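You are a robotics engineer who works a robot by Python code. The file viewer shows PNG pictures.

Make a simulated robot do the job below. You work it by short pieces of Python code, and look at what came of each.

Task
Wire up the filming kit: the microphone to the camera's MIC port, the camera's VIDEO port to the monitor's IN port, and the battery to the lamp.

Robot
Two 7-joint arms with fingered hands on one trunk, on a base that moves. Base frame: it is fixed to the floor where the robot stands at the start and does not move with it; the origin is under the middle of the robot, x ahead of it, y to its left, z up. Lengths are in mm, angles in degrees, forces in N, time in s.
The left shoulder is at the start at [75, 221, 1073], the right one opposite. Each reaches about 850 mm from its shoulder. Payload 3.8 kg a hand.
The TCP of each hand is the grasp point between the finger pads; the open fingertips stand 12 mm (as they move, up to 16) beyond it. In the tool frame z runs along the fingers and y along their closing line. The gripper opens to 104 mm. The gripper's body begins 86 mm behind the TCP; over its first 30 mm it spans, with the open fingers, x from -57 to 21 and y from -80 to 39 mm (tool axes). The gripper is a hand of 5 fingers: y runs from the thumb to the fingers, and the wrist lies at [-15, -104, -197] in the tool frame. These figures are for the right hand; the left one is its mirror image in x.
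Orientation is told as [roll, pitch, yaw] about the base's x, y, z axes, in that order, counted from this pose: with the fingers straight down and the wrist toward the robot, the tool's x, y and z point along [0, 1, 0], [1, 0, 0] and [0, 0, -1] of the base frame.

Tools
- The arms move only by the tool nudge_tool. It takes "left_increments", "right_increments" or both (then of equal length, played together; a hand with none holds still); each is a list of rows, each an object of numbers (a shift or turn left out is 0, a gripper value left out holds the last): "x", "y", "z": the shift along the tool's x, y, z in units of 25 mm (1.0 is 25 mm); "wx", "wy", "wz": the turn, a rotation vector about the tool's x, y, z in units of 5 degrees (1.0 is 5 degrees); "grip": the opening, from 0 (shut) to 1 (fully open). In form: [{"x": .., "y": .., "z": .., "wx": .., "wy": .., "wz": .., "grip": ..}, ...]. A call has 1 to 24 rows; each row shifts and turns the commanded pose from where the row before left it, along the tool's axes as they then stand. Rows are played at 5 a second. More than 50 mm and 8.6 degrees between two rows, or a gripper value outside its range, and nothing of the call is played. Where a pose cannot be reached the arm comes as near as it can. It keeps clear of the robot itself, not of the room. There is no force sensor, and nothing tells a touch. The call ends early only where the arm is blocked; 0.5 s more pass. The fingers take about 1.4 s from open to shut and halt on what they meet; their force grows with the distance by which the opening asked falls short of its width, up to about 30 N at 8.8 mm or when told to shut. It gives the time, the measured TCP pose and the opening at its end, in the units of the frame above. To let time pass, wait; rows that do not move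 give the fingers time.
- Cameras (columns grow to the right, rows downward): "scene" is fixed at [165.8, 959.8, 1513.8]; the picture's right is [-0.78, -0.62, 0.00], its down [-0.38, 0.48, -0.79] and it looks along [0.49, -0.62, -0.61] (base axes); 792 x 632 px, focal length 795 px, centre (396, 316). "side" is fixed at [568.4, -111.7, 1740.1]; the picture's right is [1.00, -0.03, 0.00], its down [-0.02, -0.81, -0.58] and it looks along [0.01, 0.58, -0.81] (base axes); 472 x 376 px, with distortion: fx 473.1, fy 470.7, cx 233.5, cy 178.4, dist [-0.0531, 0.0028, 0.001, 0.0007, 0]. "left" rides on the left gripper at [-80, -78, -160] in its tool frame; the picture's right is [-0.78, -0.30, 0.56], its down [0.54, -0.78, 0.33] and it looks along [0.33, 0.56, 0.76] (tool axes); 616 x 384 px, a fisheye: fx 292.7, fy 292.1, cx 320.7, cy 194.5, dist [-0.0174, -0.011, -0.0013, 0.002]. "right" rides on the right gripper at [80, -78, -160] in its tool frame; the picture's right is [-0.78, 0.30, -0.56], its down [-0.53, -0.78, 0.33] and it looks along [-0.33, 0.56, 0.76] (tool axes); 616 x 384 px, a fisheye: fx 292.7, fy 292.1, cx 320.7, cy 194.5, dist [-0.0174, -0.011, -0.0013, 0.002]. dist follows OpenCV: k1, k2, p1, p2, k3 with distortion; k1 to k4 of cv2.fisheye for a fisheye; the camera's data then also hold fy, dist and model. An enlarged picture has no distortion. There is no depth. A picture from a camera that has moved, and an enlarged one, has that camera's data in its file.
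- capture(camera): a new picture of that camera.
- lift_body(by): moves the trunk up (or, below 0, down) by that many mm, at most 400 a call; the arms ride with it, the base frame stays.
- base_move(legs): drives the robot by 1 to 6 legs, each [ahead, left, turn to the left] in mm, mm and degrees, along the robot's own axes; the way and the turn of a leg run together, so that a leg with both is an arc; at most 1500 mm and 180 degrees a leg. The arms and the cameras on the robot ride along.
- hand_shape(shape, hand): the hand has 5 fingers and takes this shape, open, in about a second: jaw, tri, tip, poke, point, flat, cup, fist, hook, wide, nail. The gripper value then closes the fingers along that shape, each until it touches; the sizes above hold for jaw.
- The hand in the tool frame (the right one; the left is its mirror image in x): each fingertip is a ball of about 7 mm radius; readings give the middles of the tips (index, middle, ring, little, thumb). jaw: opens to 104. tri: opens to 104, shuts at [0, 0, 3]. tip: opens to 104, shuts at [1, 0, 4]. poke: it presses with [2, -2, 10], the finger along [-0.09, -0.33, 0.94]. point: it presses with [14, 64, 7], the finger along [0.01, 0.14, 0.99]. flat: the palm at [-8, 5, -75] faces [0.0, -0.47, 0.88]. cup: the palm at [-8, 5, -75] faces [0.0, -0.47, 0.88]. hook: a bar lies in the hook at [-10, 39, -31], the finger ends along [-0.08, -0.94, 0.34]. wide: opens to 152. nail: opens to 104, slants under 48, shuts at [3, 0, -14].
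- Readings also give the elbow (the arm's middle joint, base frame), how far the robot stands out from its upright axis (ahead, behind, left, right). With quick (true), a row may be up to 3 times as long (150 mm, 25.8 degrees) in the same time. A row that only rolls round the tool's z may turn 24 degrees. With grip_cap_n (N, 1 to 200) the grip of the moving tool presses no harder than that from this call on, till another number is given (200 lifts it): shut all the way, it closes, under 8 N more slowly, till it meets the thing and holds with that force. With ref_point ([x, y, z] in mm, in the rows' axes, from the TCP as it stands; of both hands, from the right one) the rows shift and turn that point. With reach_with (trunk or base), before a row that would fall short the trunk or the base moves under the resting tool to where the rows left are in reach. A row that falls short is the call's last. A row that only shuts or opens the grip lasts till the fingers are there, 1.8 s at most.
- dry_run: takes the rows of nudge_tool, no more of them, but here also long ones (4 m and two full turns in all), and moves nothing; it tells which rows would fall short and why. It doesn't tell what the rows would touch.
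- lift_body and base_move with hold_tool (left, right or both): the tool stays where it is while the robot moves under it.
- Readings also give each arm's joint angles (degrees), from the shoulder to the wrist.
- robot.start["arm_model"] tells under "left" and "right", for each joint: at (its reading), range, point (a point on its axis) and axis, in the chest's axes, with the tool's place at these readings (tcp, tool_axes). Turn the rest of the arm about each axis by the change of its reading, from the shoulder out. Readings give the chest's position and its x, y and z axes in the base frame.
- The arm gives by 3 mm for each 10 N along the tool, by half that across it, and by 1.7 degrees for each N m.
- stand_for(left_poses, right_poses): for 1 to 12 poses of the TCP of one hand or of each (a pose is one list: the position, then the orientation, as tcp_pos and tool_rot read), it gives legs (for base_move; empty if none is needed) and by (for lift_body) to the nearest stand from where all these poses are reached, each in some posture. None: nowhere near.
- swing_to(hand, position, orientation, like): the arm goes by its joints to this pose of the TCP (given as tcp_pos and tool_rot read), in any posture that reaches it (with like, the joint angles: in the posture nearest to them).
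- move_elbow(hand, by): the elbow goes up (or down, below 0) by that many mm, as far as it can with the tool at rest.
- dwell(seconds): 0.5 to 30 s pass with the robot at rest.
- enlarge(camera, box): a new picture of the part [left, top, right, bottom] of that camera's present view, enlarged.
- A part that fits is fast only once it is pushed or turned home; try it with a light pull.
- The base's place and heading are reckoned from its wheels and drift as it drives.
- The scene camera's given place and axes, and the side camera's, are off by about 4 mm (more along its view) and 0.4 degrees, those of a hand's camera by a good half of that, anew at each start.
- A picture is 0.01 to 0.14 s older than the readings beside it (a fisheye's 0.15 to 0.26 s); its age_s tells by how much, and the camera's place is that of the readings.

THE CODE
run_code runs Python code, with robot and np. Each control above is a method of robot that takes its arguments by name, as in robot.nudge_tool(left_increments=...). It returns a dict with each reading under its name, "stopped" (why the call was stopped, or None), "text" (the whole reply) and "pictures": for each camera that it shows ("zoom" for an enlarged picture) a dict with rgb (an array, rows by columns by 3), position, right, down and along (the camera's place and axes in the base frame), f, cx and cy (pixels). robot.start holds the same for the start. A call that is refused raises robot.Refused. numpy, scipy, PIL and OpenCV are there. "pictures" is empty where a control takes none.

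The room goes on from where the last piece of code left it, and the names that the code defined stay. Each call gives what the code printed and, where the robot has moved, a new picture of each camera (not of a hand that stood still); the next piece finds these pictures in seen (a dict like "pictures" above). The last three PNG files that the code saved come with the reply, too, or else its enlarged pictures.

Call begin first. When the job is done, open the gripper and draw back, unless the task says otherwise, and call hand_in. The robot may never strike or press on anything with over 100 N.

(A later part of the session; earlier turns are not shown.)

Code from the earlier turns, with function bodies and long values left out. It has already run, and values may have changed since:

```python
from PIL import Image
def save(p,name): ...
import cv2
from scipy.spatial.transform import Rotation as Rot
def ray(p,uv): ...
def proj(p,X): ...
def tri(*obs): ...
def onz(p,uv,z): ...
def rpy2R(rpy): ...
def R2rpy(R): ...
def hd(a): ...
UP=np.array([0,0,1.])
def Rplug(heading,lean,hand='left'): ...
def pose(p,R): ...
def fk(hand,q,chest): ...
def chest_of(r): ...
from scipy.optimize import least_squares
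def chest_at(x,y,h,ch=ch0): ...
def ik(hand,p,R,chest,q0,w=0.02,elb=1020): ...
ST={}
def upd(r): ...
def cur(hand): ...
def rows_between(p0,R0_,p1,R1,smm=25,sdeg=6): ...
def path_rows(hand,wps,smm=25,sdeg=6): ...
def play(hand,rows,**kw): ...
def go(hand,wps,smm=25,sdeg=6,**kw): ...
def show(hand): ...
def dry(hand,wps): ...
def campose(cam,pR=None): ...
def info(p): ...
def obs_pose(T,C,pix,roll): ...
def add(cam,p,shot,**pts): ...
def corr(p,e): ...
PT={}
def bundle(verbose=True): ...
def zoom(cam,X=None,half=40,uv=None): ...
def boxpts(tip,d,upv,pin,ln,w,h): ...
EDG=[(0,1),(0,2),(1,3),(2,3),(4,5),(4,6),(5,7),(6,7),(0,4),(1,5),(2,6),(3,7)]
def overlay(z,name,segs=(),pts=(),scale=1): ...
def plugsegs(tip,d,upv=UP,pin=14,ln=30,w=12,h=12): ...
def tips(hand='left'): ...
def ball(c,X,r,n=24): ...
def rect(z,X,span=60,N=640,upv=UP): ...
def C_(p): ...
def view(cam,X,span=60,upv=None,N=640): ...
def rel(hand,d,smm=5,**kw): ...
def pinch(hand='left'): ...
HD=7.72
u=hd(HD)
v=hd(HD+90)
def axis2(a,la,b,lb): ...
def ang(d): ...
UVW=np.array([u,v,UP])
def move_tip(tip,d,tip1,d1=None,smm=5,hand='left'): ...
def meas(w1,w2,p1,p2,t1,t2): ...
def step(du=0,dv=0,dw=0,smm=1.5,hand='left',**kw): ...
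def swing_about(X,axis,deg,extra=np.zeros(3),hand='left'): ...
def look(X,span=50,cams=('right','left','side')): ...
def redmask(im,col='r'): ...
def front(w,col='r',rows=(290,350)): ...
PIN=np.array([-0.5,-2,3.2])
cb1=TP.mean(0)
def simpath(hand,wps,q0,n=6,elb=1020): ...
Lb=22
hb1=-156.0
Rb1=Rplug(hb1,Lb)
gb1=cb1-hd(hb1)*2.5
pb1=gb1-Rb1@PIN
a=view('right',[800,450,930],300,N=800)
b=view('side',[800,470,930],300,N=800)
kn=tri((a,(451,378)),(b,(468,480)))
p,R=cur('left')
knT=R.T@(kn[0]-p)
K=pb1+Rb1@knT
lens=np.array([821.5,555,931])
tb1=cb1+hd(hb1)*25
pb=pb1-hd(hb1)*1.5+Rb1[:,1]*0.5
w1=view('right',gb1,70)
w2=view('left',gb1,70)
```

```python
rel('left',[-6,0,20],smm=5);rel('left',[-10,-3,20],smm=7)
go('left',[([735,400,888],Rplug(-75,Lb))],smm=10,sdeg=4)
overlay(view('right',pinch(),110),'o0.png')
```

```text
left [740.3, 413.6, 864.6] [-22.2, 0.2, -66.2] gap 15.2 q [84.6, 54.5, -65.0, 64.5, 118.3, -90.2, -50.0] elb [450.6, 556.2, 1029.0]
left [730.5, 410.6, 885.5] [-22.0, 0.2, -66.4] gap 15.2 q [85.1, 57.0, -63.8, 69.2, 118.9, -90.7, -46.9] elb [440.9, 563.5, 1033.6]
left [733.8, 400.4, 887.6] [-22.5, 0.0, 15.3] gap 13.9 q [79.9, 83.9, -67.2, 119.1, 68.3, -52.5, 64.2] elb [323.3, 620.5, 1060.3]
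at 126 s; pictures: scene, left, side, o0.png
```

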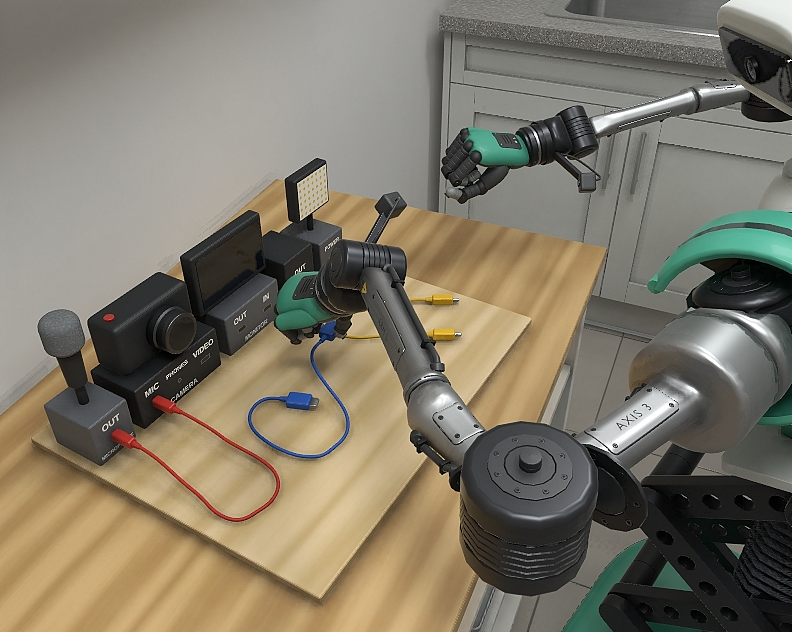

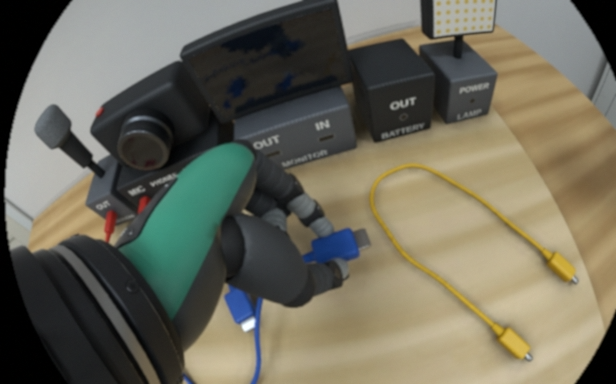

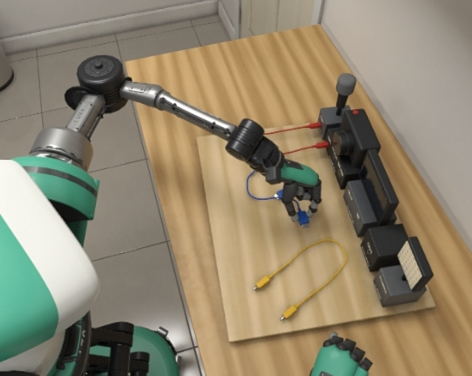

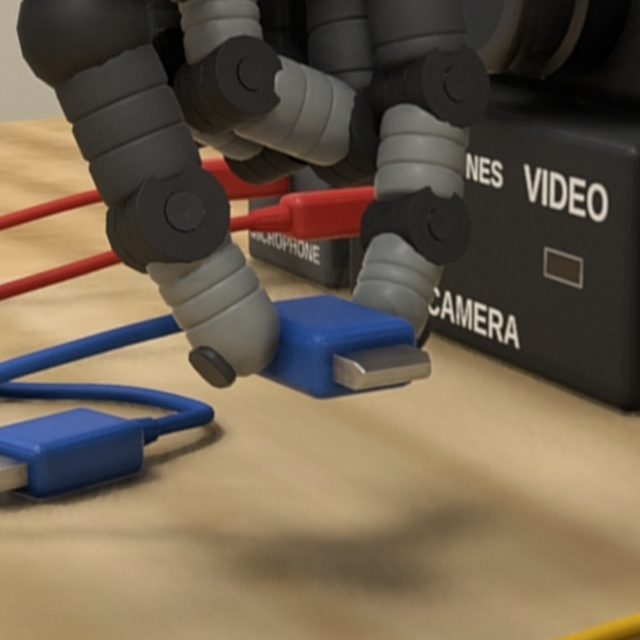

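```python
RIb=Rplug(HD,Lb)
tgt=PT['monin']-u*(25+28)+UP*5
wps=[([770,392,882],Rplug(-30,Lb)),(tgt-RIb@PIN,RIb)]
dry('left',wps)
go('left',wps[:1],smm=10,sdeg=4);go('left',wps[1:],smm=8,sdeg=3)
w1,w2,w3=look(PT['monin']-u*28,90,('right','left','scene'));print(ST['left_fingertips'])
```

```text
every row is in reach
left fingertips at the last pose, as now bent (base frame): [[798.0, 403.0, 868.0], [766.0, 384.0, 923.0], [749.0, 379.0, 923.0], [737.0, 377.0, 923.0], [801.0, 372.0, 869.0]]
left [768.2, 390.0, 881.8] [-21.8, -0.2, 59.7] gap 14.9 q [84.1, 63.3, -71.1, 116.8, 41.0, -90.9, 116.6] elb [415.1, 584.4, 1032.0]
left [798.8, 390.3, 871.5] [-22.1, -0.1, 97.8] gap 14.9 q [88.3, 42.3, -75.1, 94.8, 40.3, -115.2, 144.9] elb [496.4, 507.6, 1022.0]
[[-1.6, 13.0, 4.1], [10.0, -1.1, -59.6], [24.6, -4.5, -66.2], [36.4, -5.0, -70.3], [0.4, -17.9, 2.5]]
at 132 s; pictures: scene, left, side, o0.png, o1.png, o2.png
```

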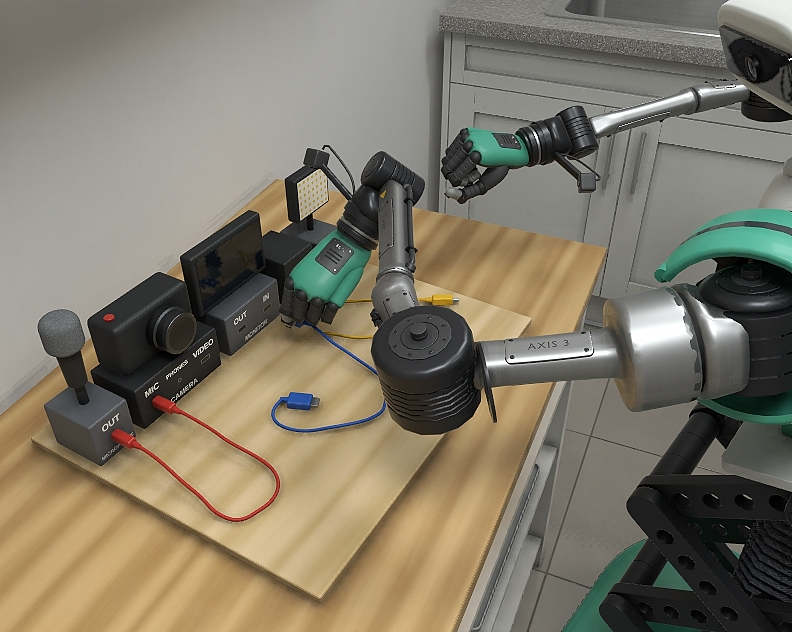

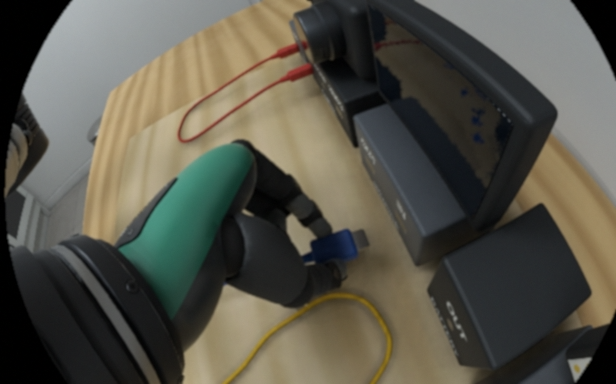

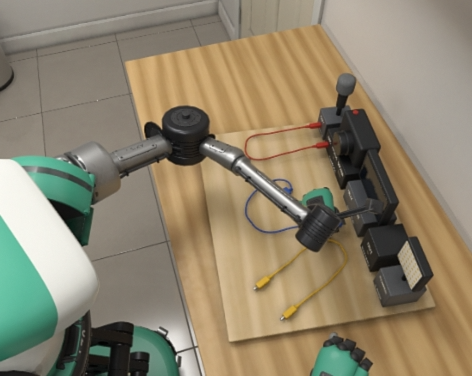

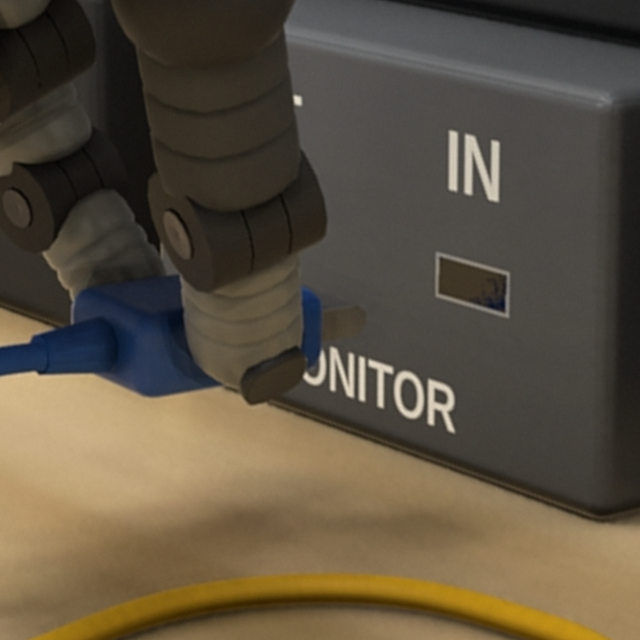

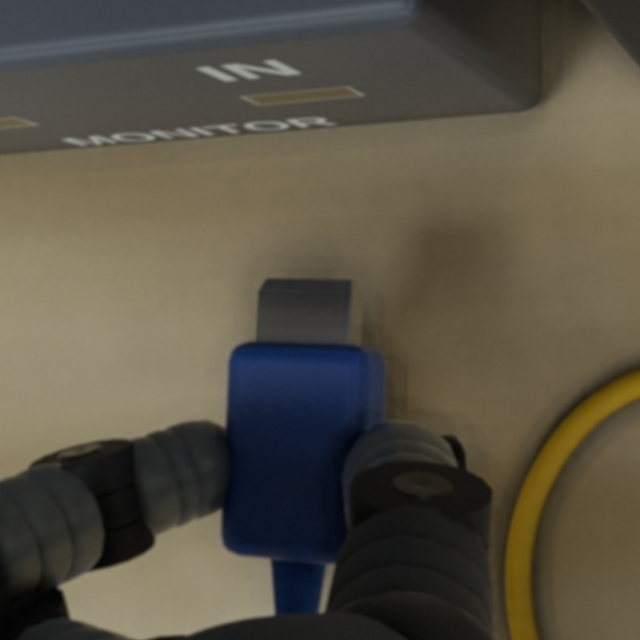

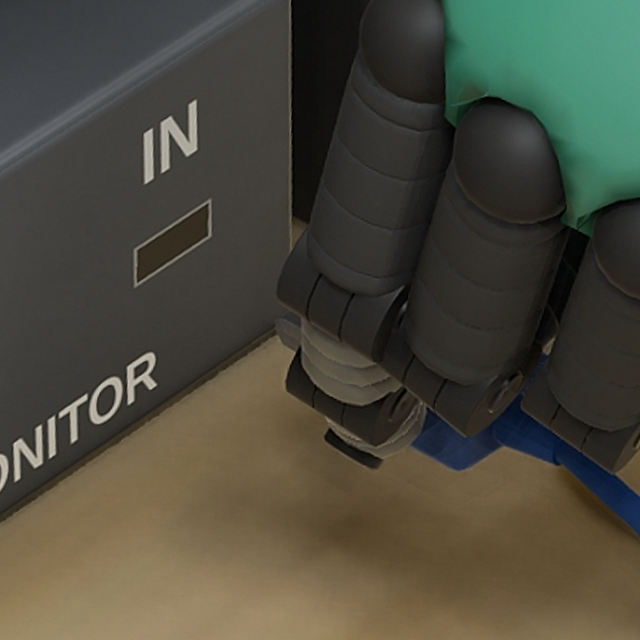

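```python
upd(robot.move_elbow(hand='left',by=75));show('left')
w1,w2=look(PT['monin']-u*38,90,('right','left'))
w1z=view('right',PT['monin']-u*55,50,N=800);overlay(w1z,'o2.png')
```

```text
left [798.9, 390.6, 871.7] [-22.1, -0.1, 97.8] gap 16.1 q [110.1, 42.8, -102.6, 95.0, 58.5, -104.5, 154.6] elb [497.2, 511.3, 1098.7]
at 133 s; pictures: scene, side, o0.png, o1.png, o2.png
```

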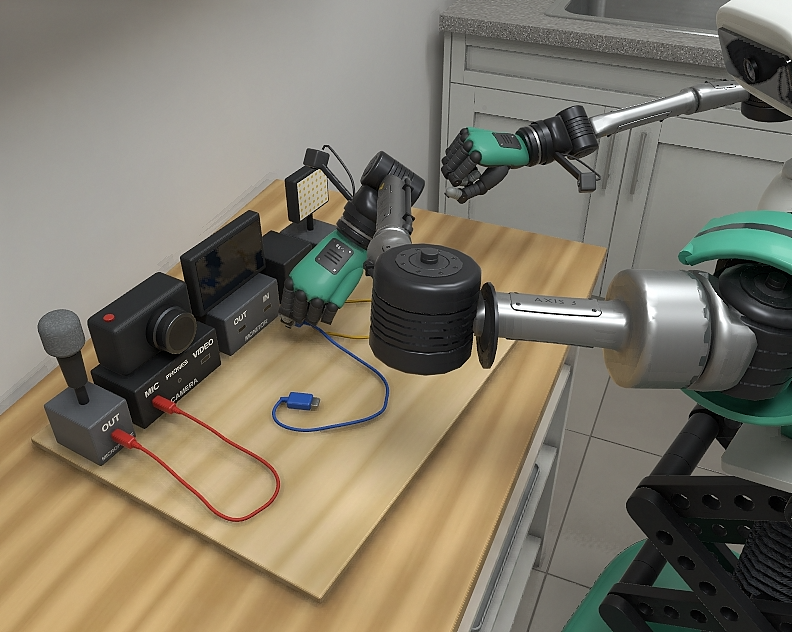

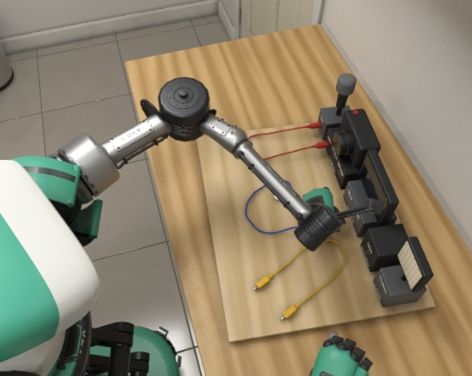

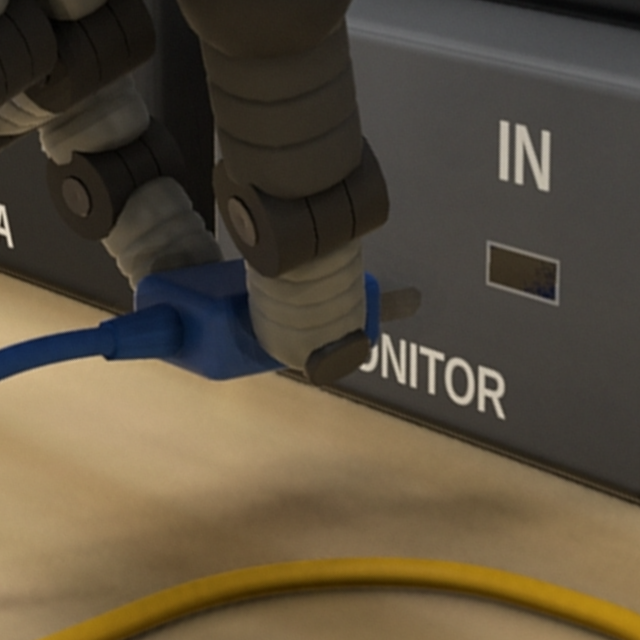

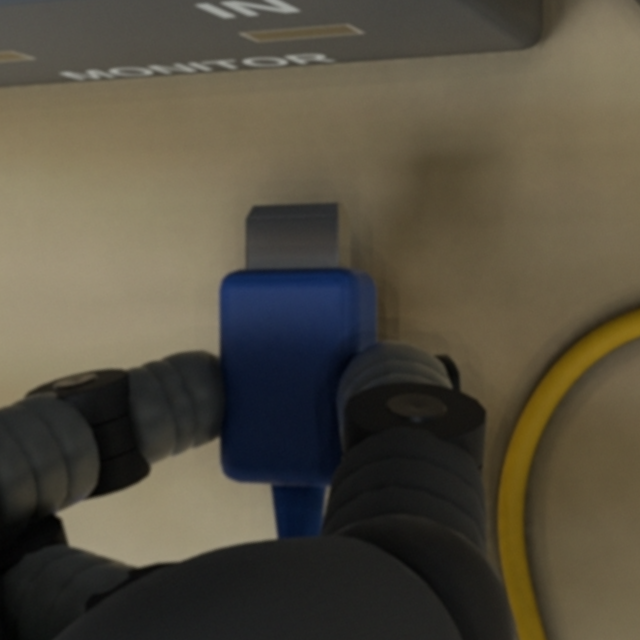

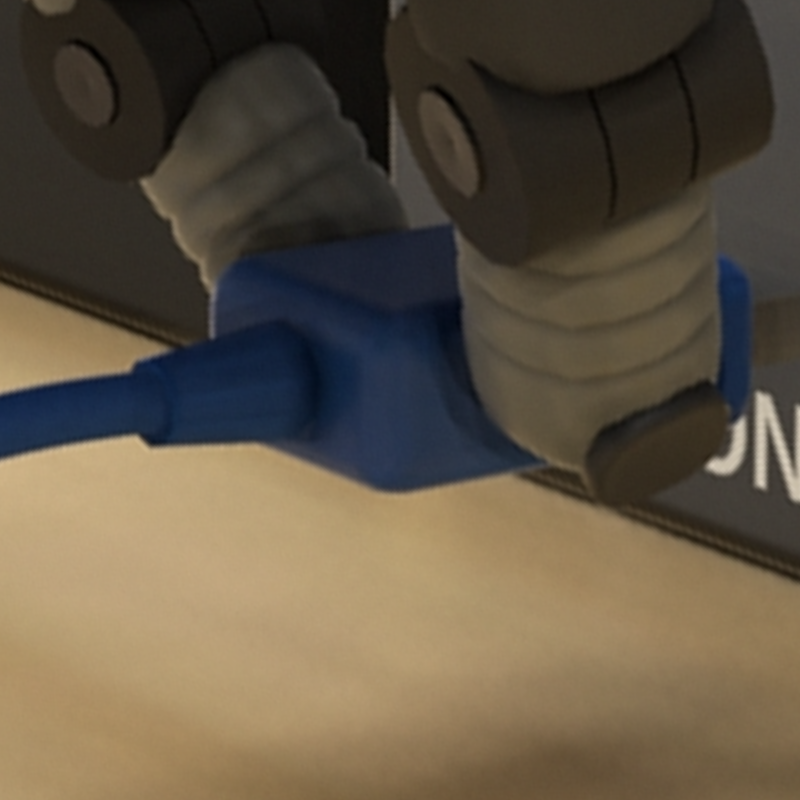

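```python
def Rypr(y,p,r): return Rot.from_euler('ZYX',[y,-p,r],degrees=True).as_matrix()
# model frame: x forward, y left, z up, origin at the tongue's tip
def fitplug(E,P,X0,dims0=(10,29,20,10.5,14,4.5),rr=1.8,sd=0.3):
    def f(x):
        X=x[:3];R=Rypr(*x[3:6]);tl,bl,bw,bh,tw,th=x[6:];e=[]
        for w,kind,sg,uvs in E:
            if kind=='bx': a=np.array([0,sg[0]*(bw/2-rr),sg[1]*(bh/2-rr)]);dd=R[:,0];r=rr
            if kind=='by': a=np.array([-tl-rr if sg[0]>0 else -tl-bl+rr,0,sg[1]*(bh/2-rr)]);dd=R[:,1];r=rr
            if kind=='bz': a=np.array([-tl-rr if sg[0]>0 else -tl-bl+rr,sg[1]*(bw/2-rr),0]);dd=R[:,2];r=rr
            if kind=='tx': a=np.array([0,sg[0]*tw/2,sg[1]*th/2]);dd=R[:,0];r=0
            if kind=='ty': a=np.array([0,0,0]);dd=R[:,1];r=0
            if kind=='ax': a=np.array([0,0,0]);dd=R[:,0];r=0
            for uv in uvs:
                o,d=ray(w,uv);n=np.cross(d,dd);n/=np.linalg.norm(n);s=(X+R@a-o)@n
                e.append((abs(s)-r if r else s)/0.15)
        for w,kind,uv in P:
            a={'tipR':[0,-tw/2,0],'tipL':[0,tw/2,0]}[kind]
            o,d=ray(w,uv);e+=list(np.cross(X+R@np.array(a)-o,d)/0.25)
        e+=list((x[6:]-np.array(dims0))/sd)
        return np.array(e)
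    s=least_squares(f,np.r_[X0,HD,0,0,dims0])
    print('tip',s.x[:3],'yaw,pitch,roll',s.x[3:6]-[HD,0,0],'dims',s.x[6:],'rms',np.sqrt(np.mean(s.fun**2)).round(2))
    return s.x
def blue_segs(x):
    R=Rypr(*x[3:6]);tl,bl,bw,bh,tw,th=x[6:]
    B=boxpts(x[:3],R[:,0],R[:,2],tl,bl,bw,bh);T_=boxpts(x[:3],R[:,0],R[:,2],0,tl,tw,th)
    return [(B[i],B[j]) for i,j in EDG]+[(T_[i],T_[j]) for i,j in EDG]
port,e=tri((w1,(523,272.5)),(w2,(302,33)));print(port,e)
pc=[tri((w1,a),(w2,b))[0] for a,b in[((487,241),(241,33)),((559,261),(349,24)),((559,305),(363,33)),((487,284),(256,42))]];print([UVW@(a-port) for a in pc])
X0=tri((w1,(421,301)),(w2,(338,204)))[0]+v*7
E=[(w2,'tx',(1,1),[(246,225),(245,265)]),(w2,'tx',(-1,-1),[(338.5,220),(339,262)]),(w2,'bx',(1,1),[(220,295),(221.5,460)]),(w2,'bx',(-1,-1),[(375,295),(377,335)]),
   (w2,'ty',0,[(258,206),(335,203.5)]),(w2,'by',(1,1),[(250,269),(335,268)]),(w2,'by',(-1,1),[(245,482),(315,484)]),
   (w1z,'bx',(-1,-1),[(420,489),(535,465)]),(w1z,'by',(-1,-1),[(275,447),(360,482)]),(w1z,'bx',(1,1),[(265,252),(450,226)]),(w1z,'bz',(-1,1),[(214,300),(212,330)]),(w1z,'bz',(1,-1),[(751,295),(751,380)]),(w1z,'ax',0,[(150,402)]),
   (w1,'tx',(-1,-1),[(385,320),(408,316.5)]),(w1,'tx',(-1,1),[(385,292),(408,288)])]
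x=fitplug(E,[(w1,'tipR',(421,301))],X0)
print(UVW@(port-x[:3]))
overlay(w1z,'o0.png',blue_segs(x));overlay(w2,'o1.png',blue_segs(x))
```

```text
[852.32 398.96 863.75] [0.32 0.32]
[array([-0.12,  8.05,  3.28]), array([-0.05, -8.27,  3.35]), array([ 0.09, -7.99, -3.35]), array([ 0.04,  8.57, -3.45])]
tip [828.44 396.69 864.34] yaw,pitch,roll [ 1.59 -1.1   0.07] dims [ 9.58 29.42 20.23 11.3  12.8   4.14] rms 1.88
[23.97 -0.95 -0.59]
at 133 s; pictures: o0.png, o1.png
```

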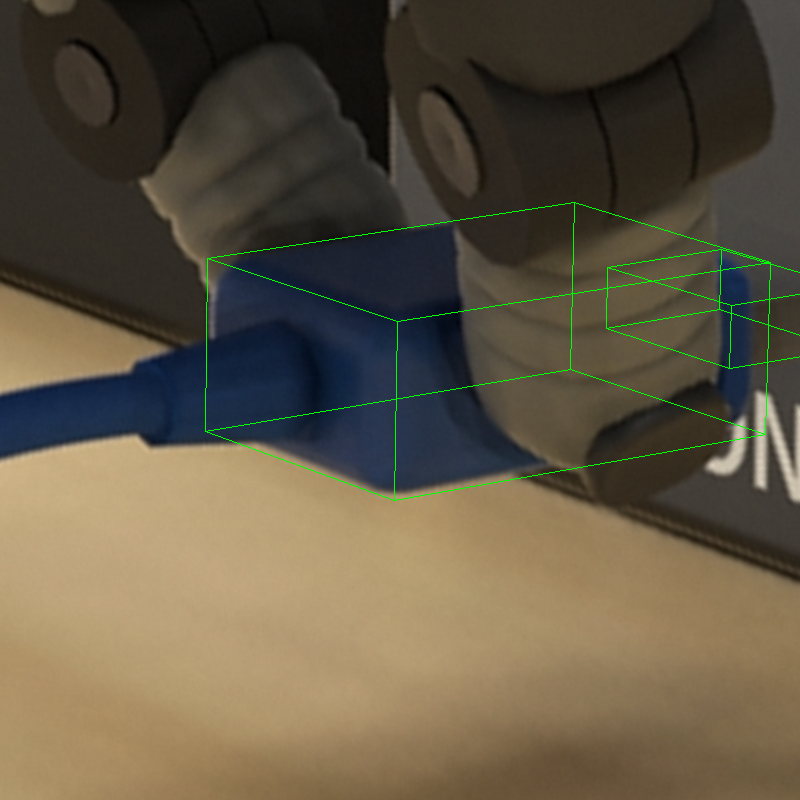

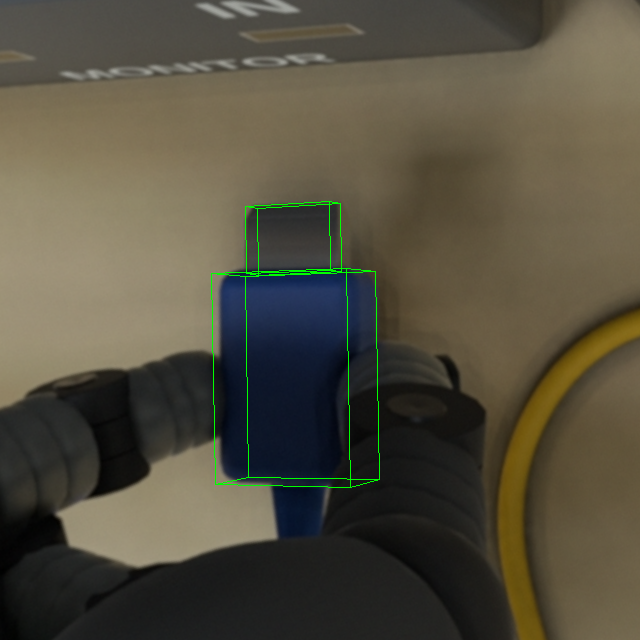

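```python
move_tip(x[:3],Rypr(HD+0.5,-1,0)[:,0],port-u*4,u,smm=4)
w1,w2,w3=look(port-u*10,56,('right','left','scene'));print(ST['left_fingertips'])
```

```text
left [818.4, 394.5, 869.8] [-22.9, -0.2, 97.3] gap 16.1 q [109.3, 41.0, -102.4, 90.5, 57.0, -102.4, 152.4] elb [506.7, 506.5, 1092.9]
[[-1.2, 13.2, 2.8], [10.0, -1.1, -59.6], [24.6, -4.5, -66.2], [36.4, -5.0, -70.3], [-1.4, -17.8, 2.6]]
at 135 s; pictures: scene, left, side, o0.png, o1.png, o2.png
```

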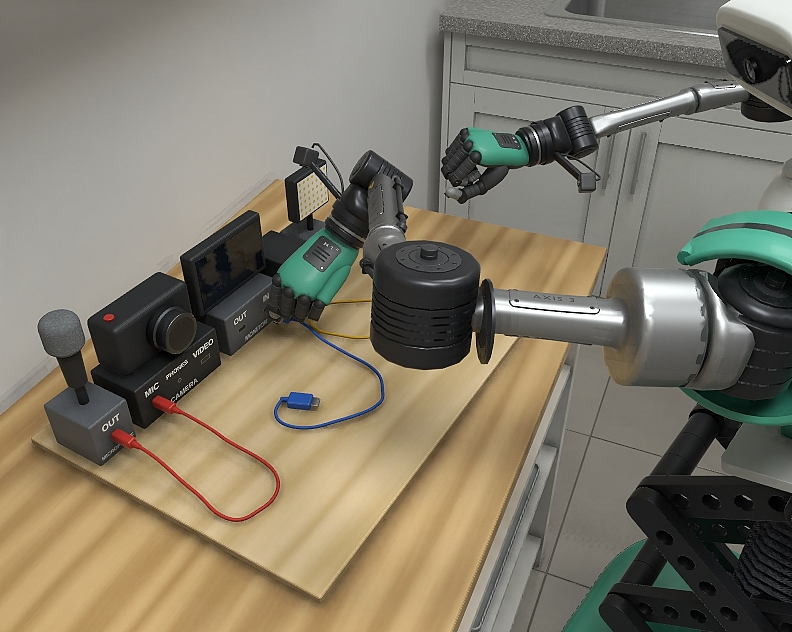

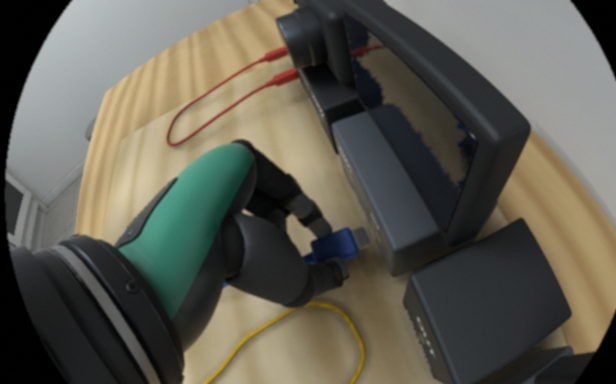

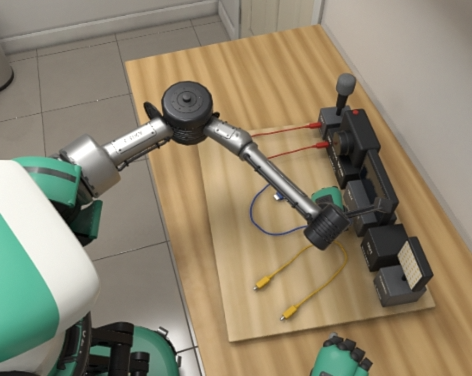

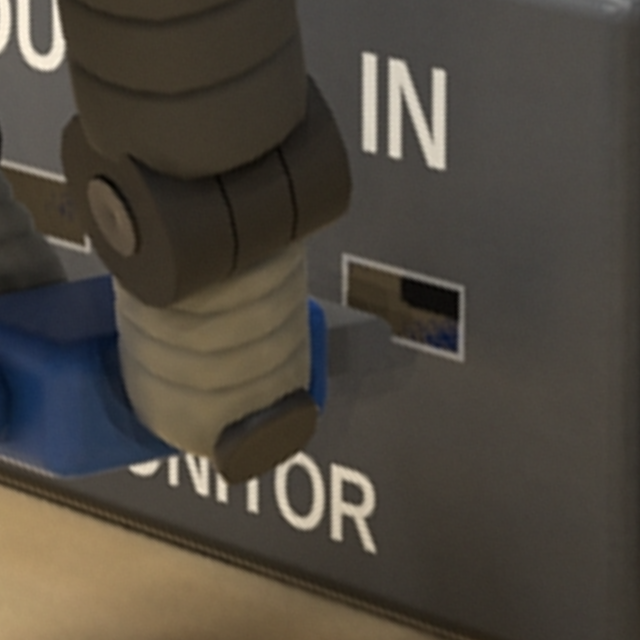

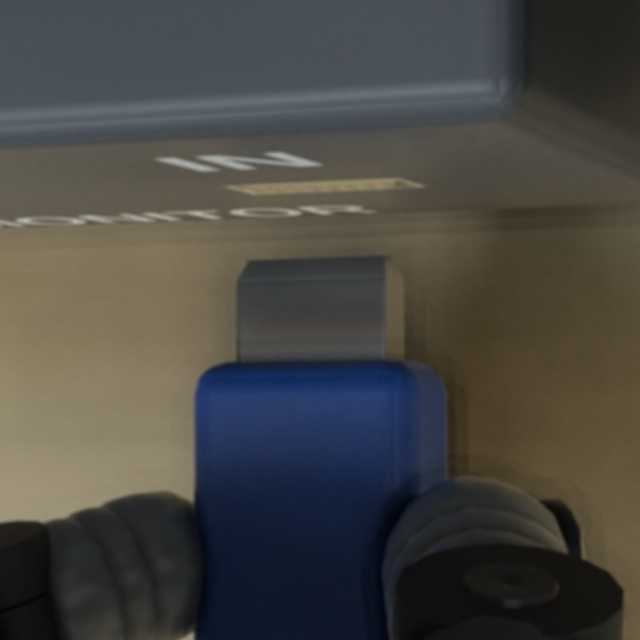

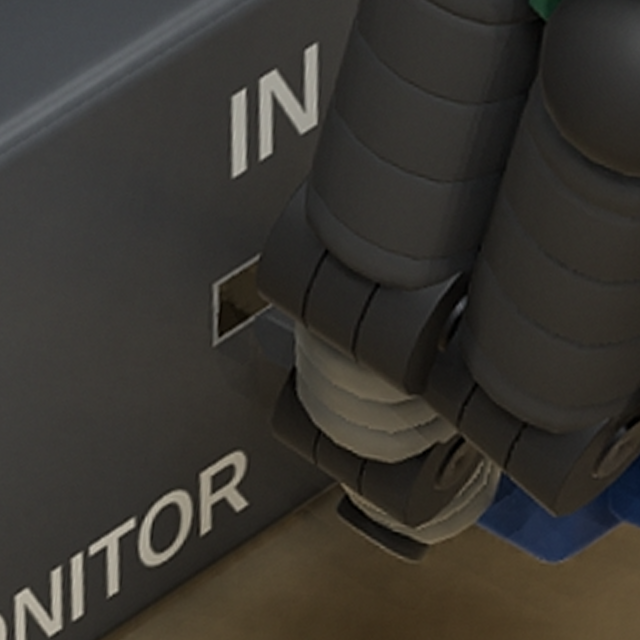

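```python
def enh(w,name,lo=40,hi=110,box=None,scale=1):
    a=cv2.GaussianBlur(w['rgb'],(0,0),1.2).astype(float);a=np.clip((a-lo)/(hi-lo)*255,0,255).astype(np.uint8)
    im=Image.fromarray(a)
    if box: im=im.crop(box)
    im.resize((im.width*scale,im.height*scale),Image.BICUBIC).save(name)
enh(w1,'o0.png',50,95,(280,230,500,420),4)
```

```text
at 135 s; pictures: o0.png
```

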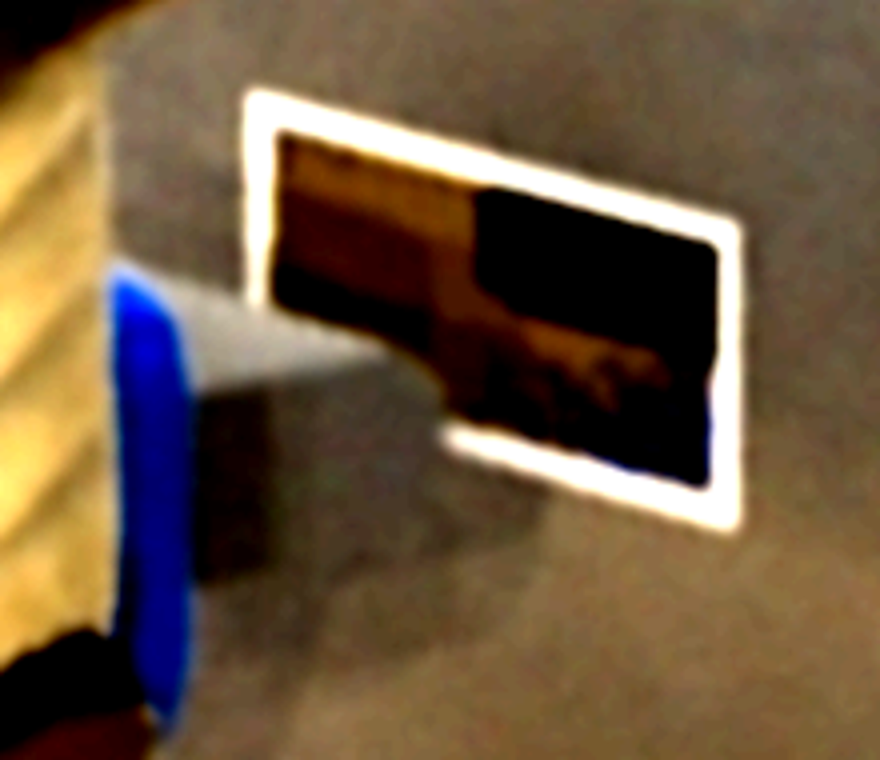

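```python
port,cn=meas(w1,w2,(403.5,307),(326,186),(376.3,318),(385,274))
tip=cn+u*1.5+v*6.4-UP*2.2;print(UVW@(port-tip))
e=UVW@(port-tip)
step(e[0]-1.5,e[1],e[2],smm=2)
w1,w2=look(port-u*8,44,('right','left'));enh(w1,'o2.png',45,100,(200,180,560,460),2);print(ST['left_fingertips'])
```

```text
port [853.47 399.61 862.89] 0.93 tip [846.21 392.54 864.28] 1.03 port-tip uvw [ 8.15  6.03 -1.39]
[ 6.65 -0.37  0.81]
left [822.8, 394.8, 869.9] [-22.9, -0.1, 97.3] gap 16.1 q [109.1, 40.2, -102.3, 89.0, 56.8, -102.0, 151.8] elb [506.6, 500.1, 1091.3]
[[-1.2, 13.2, 2.8], [10.0, -1.1, -59.6], [24.6, -4.5, -66.2], [36.4, -5.0, -70.3], [-1.4, -17.8, 2.6]]
at 136 s; pictures: scene, left, side, o0.png, o1.png, o2.png
```

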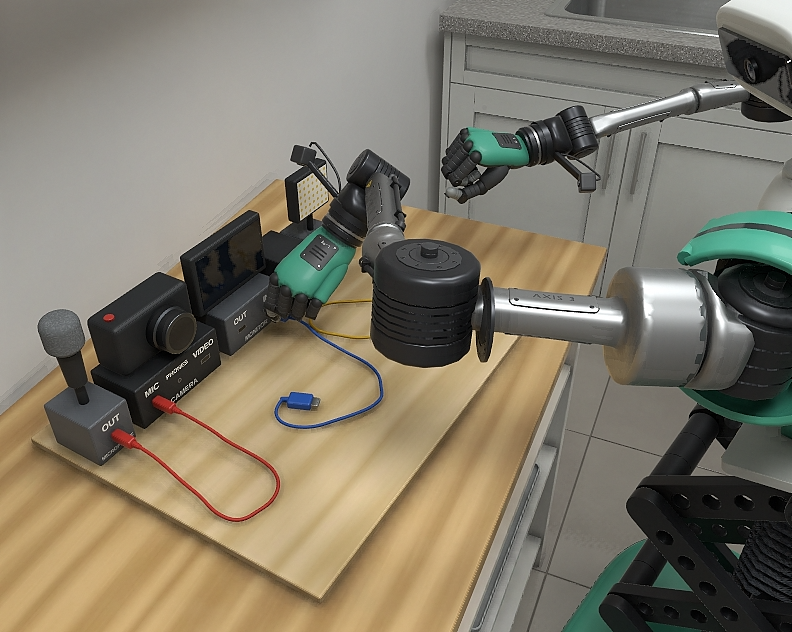

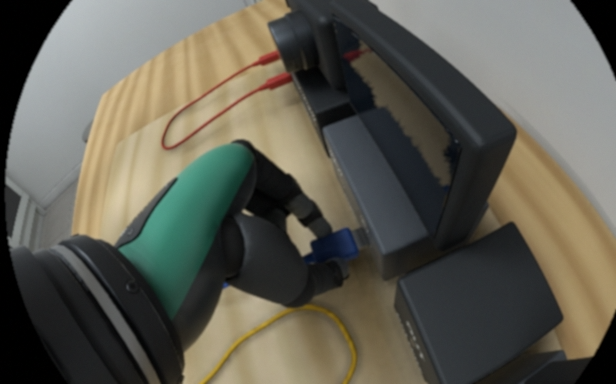

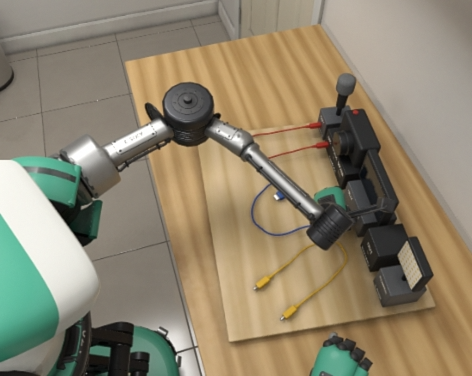

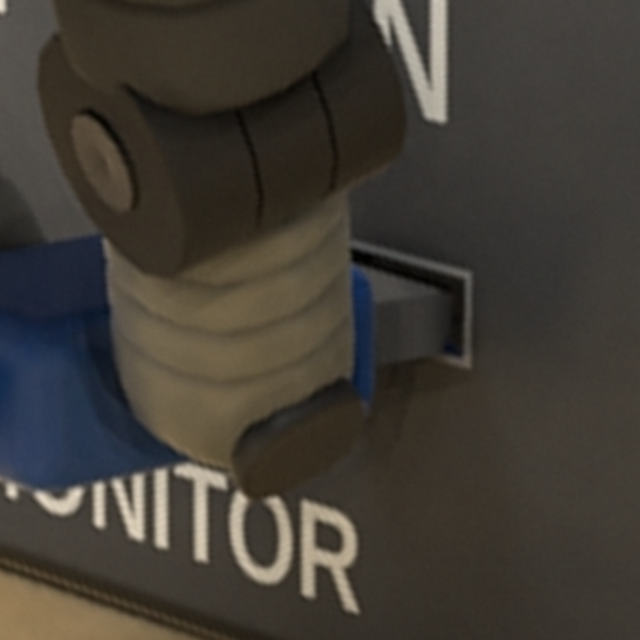

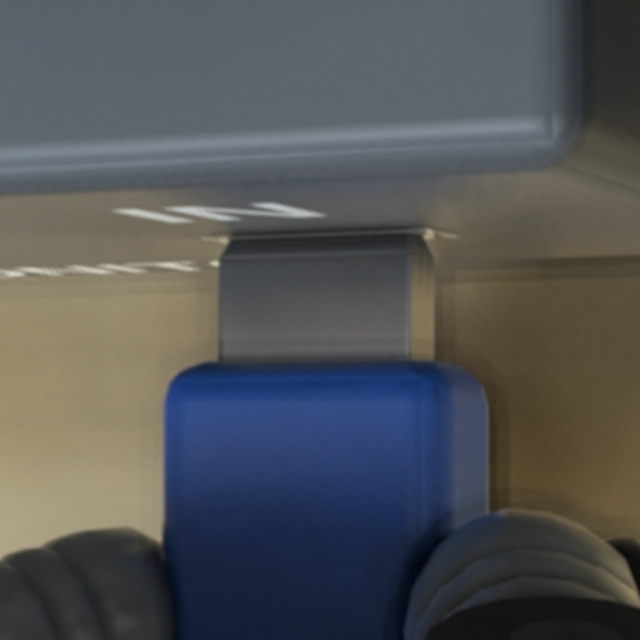

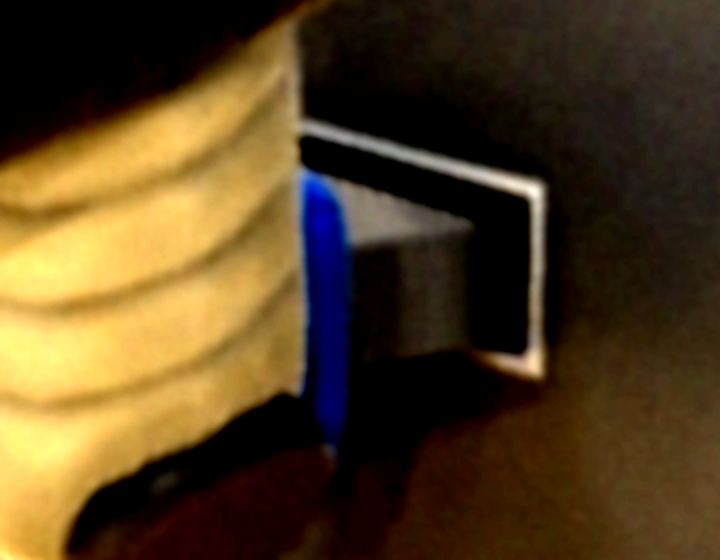

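```python
step(0.3,0,0.5);step(6)
w1,w2,w3=look(port-u*12,56,('right','left','scene'));print(ST['left_fingertips'])
```

```text
left [822.9, 394.8, 870.4] [-22.9, -0.1, 97.3] gap 16.2 q [109.2, 40.2, -102.2, 89.0, 56.9, -102.1, 151.8] elb [507.9, 501.3, 1092.7]
left [827.2, 395.2, 873.2] [-22.9, -0.1, 97.3] gap 15.5 q [109.1, 39.7, -102.1, 87.7, 56.8, -101.7, 150.9] elb [507.4, 499.1, 1094.8]
[[-1.7, 12.6, 3.7], [10.0, -1.1, -59.6], [24.6, -4.5, -66.2], [36.4, -5.0, -70.3], [0.1, -16.3, 2.2]]
at 137 s; pictures: scene, left, side, o0.png, o1.png, o2.png
```

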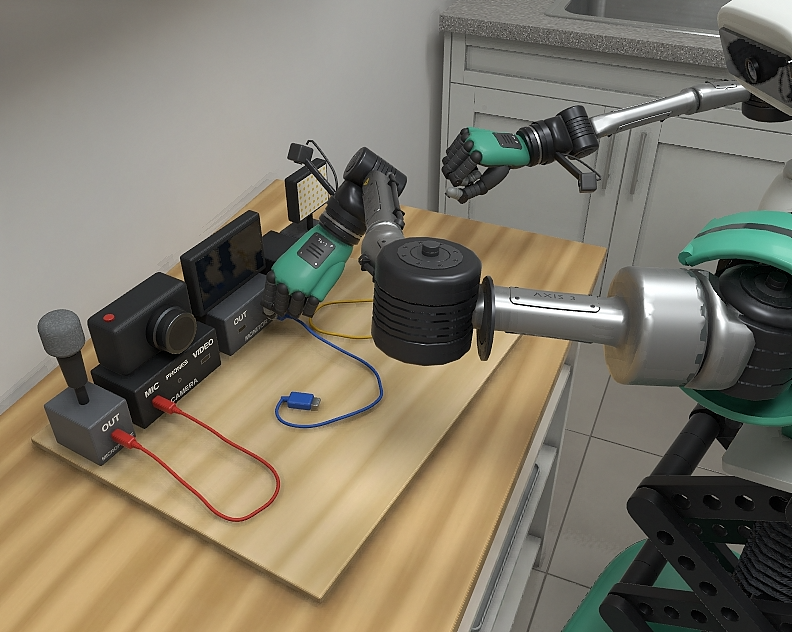

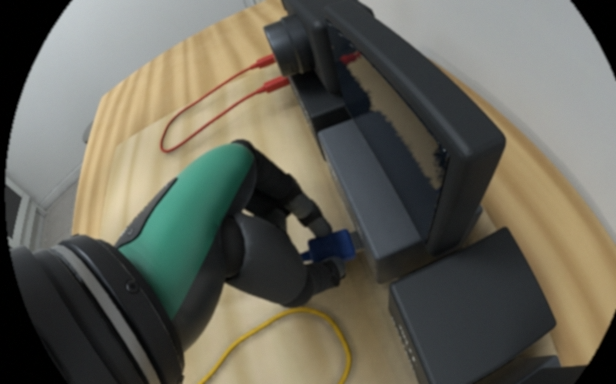

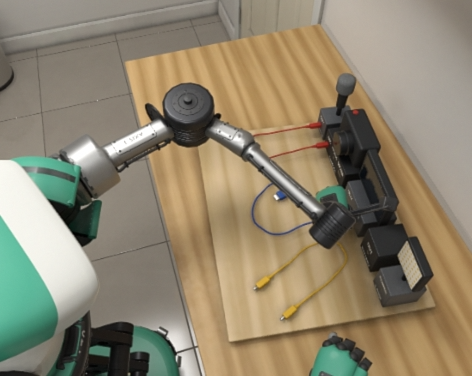

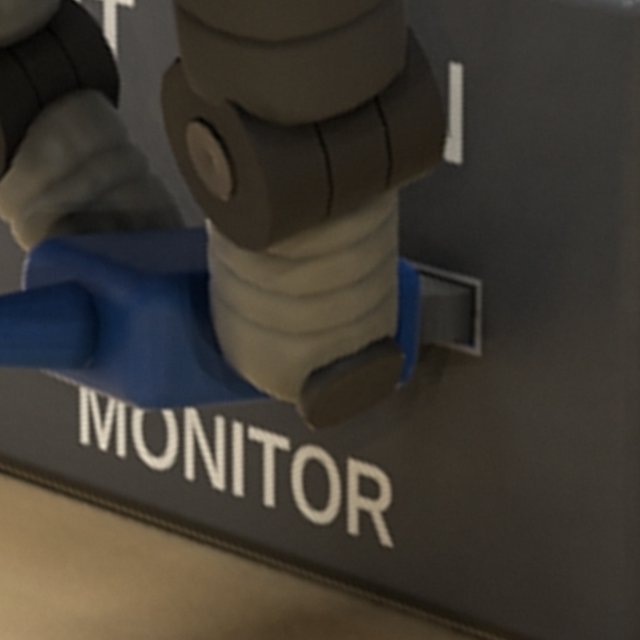

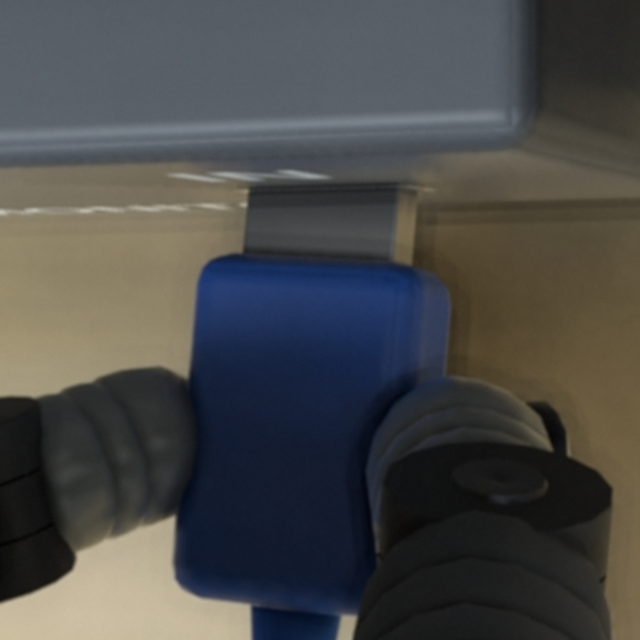

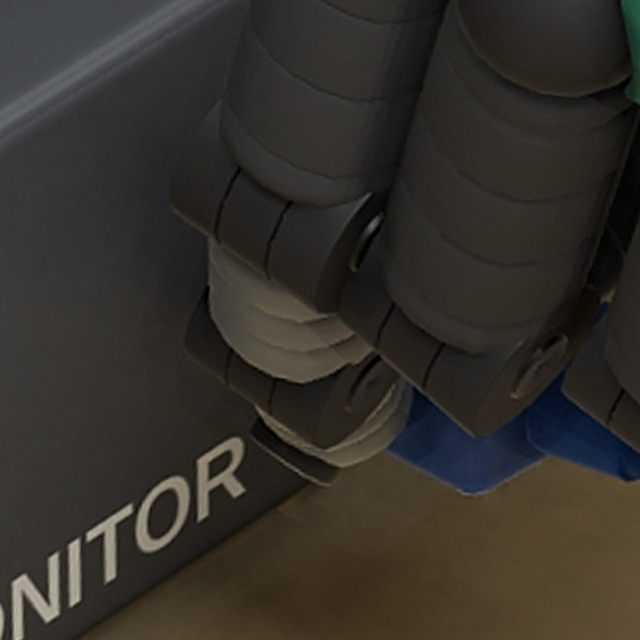

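```python
swing_about(port,UP,3.5,extra=-UP*2.0)
w1,w2=look(port-u*14,56,('right','left'));print(ST['left_fingertips'])
```

```text
left [828.0, 392.5, 870.8] [-22.9, 0.1, 101.0] gap 15.4 q [108.3, 37.8, -101.4, 85.0, 57.7, -103.5, 153.1] elb [514.1, 487.6, 1090.3]
[[-1.7, 12.6, 3.7], [10.0, -1.1, -59.6], [24.6, -4.5, -66.2], [36.4, -5.0, -70.3], [-1.1, -15.9, 2.3]]
at 139 s; pictures: scene, left, side, o0.png, o1.png
```

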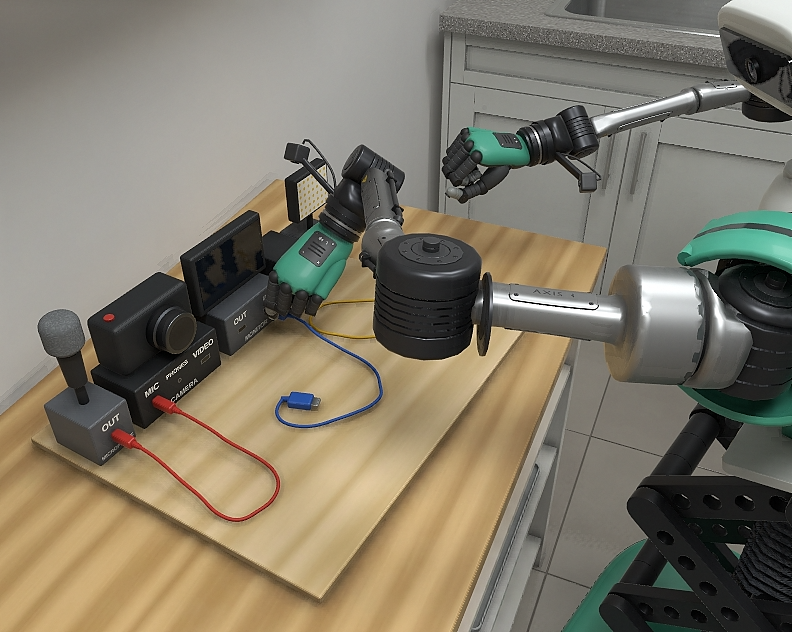

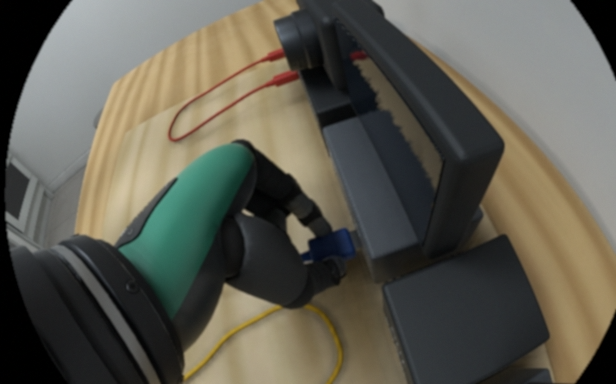

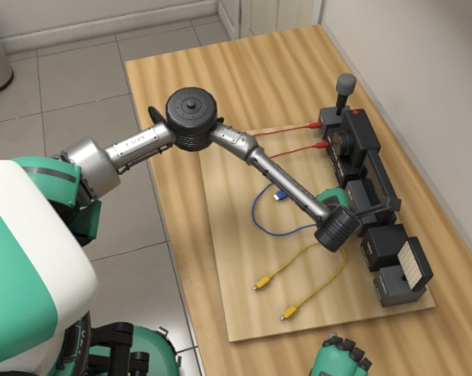

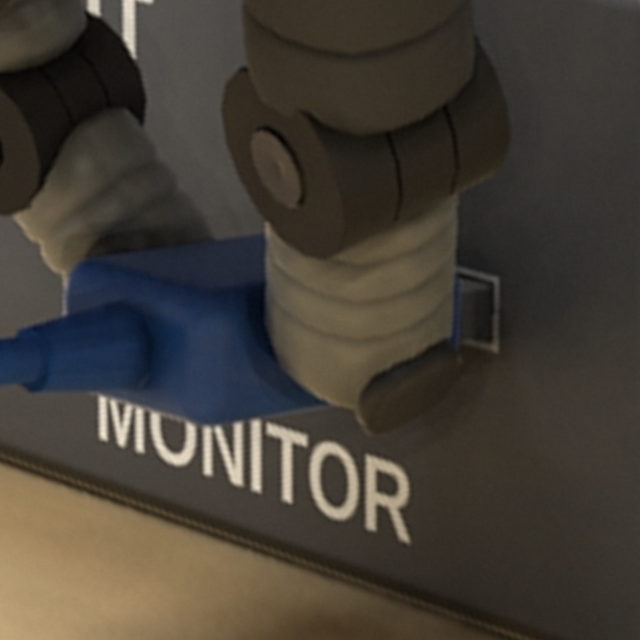

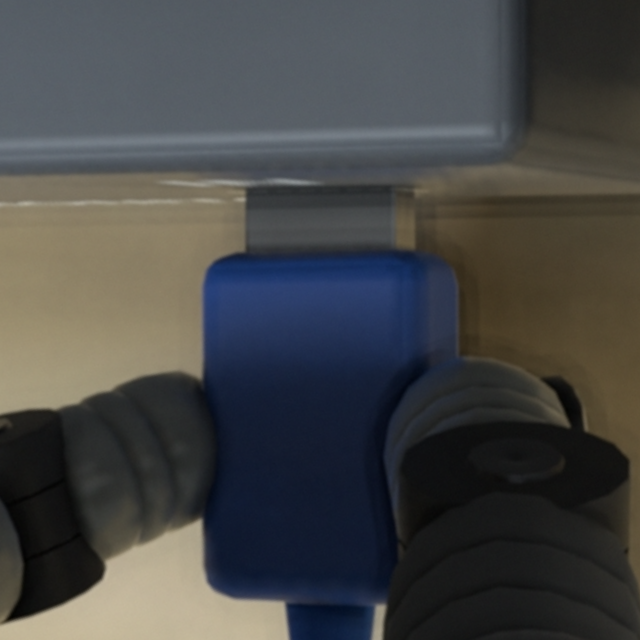

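```python
step(5,0,-0.8,smm=1)
w1,w2=look(port-u*14,56,('right','left'));print(ST['left_fingertips'])
```

```text
left [832.6, 394.5, 869.4] [-22.8, 0.0, 100.8] gap 15.0 q [108.0, 37.1, -101.3, 83.6, 57.5, -103.2, 152.5] elb [513.9, 488.9, 1089.4]
[[-1.7, 12.6, 3.7], [10.0, -1.1, -59.6], [24.6, -4.5, -66.2], [36.4, -5.0, -70.3], [-0.4, -16.2, 4.1]]
at 140 s; pictures: scene, left, side, o0.png, o1.png
```

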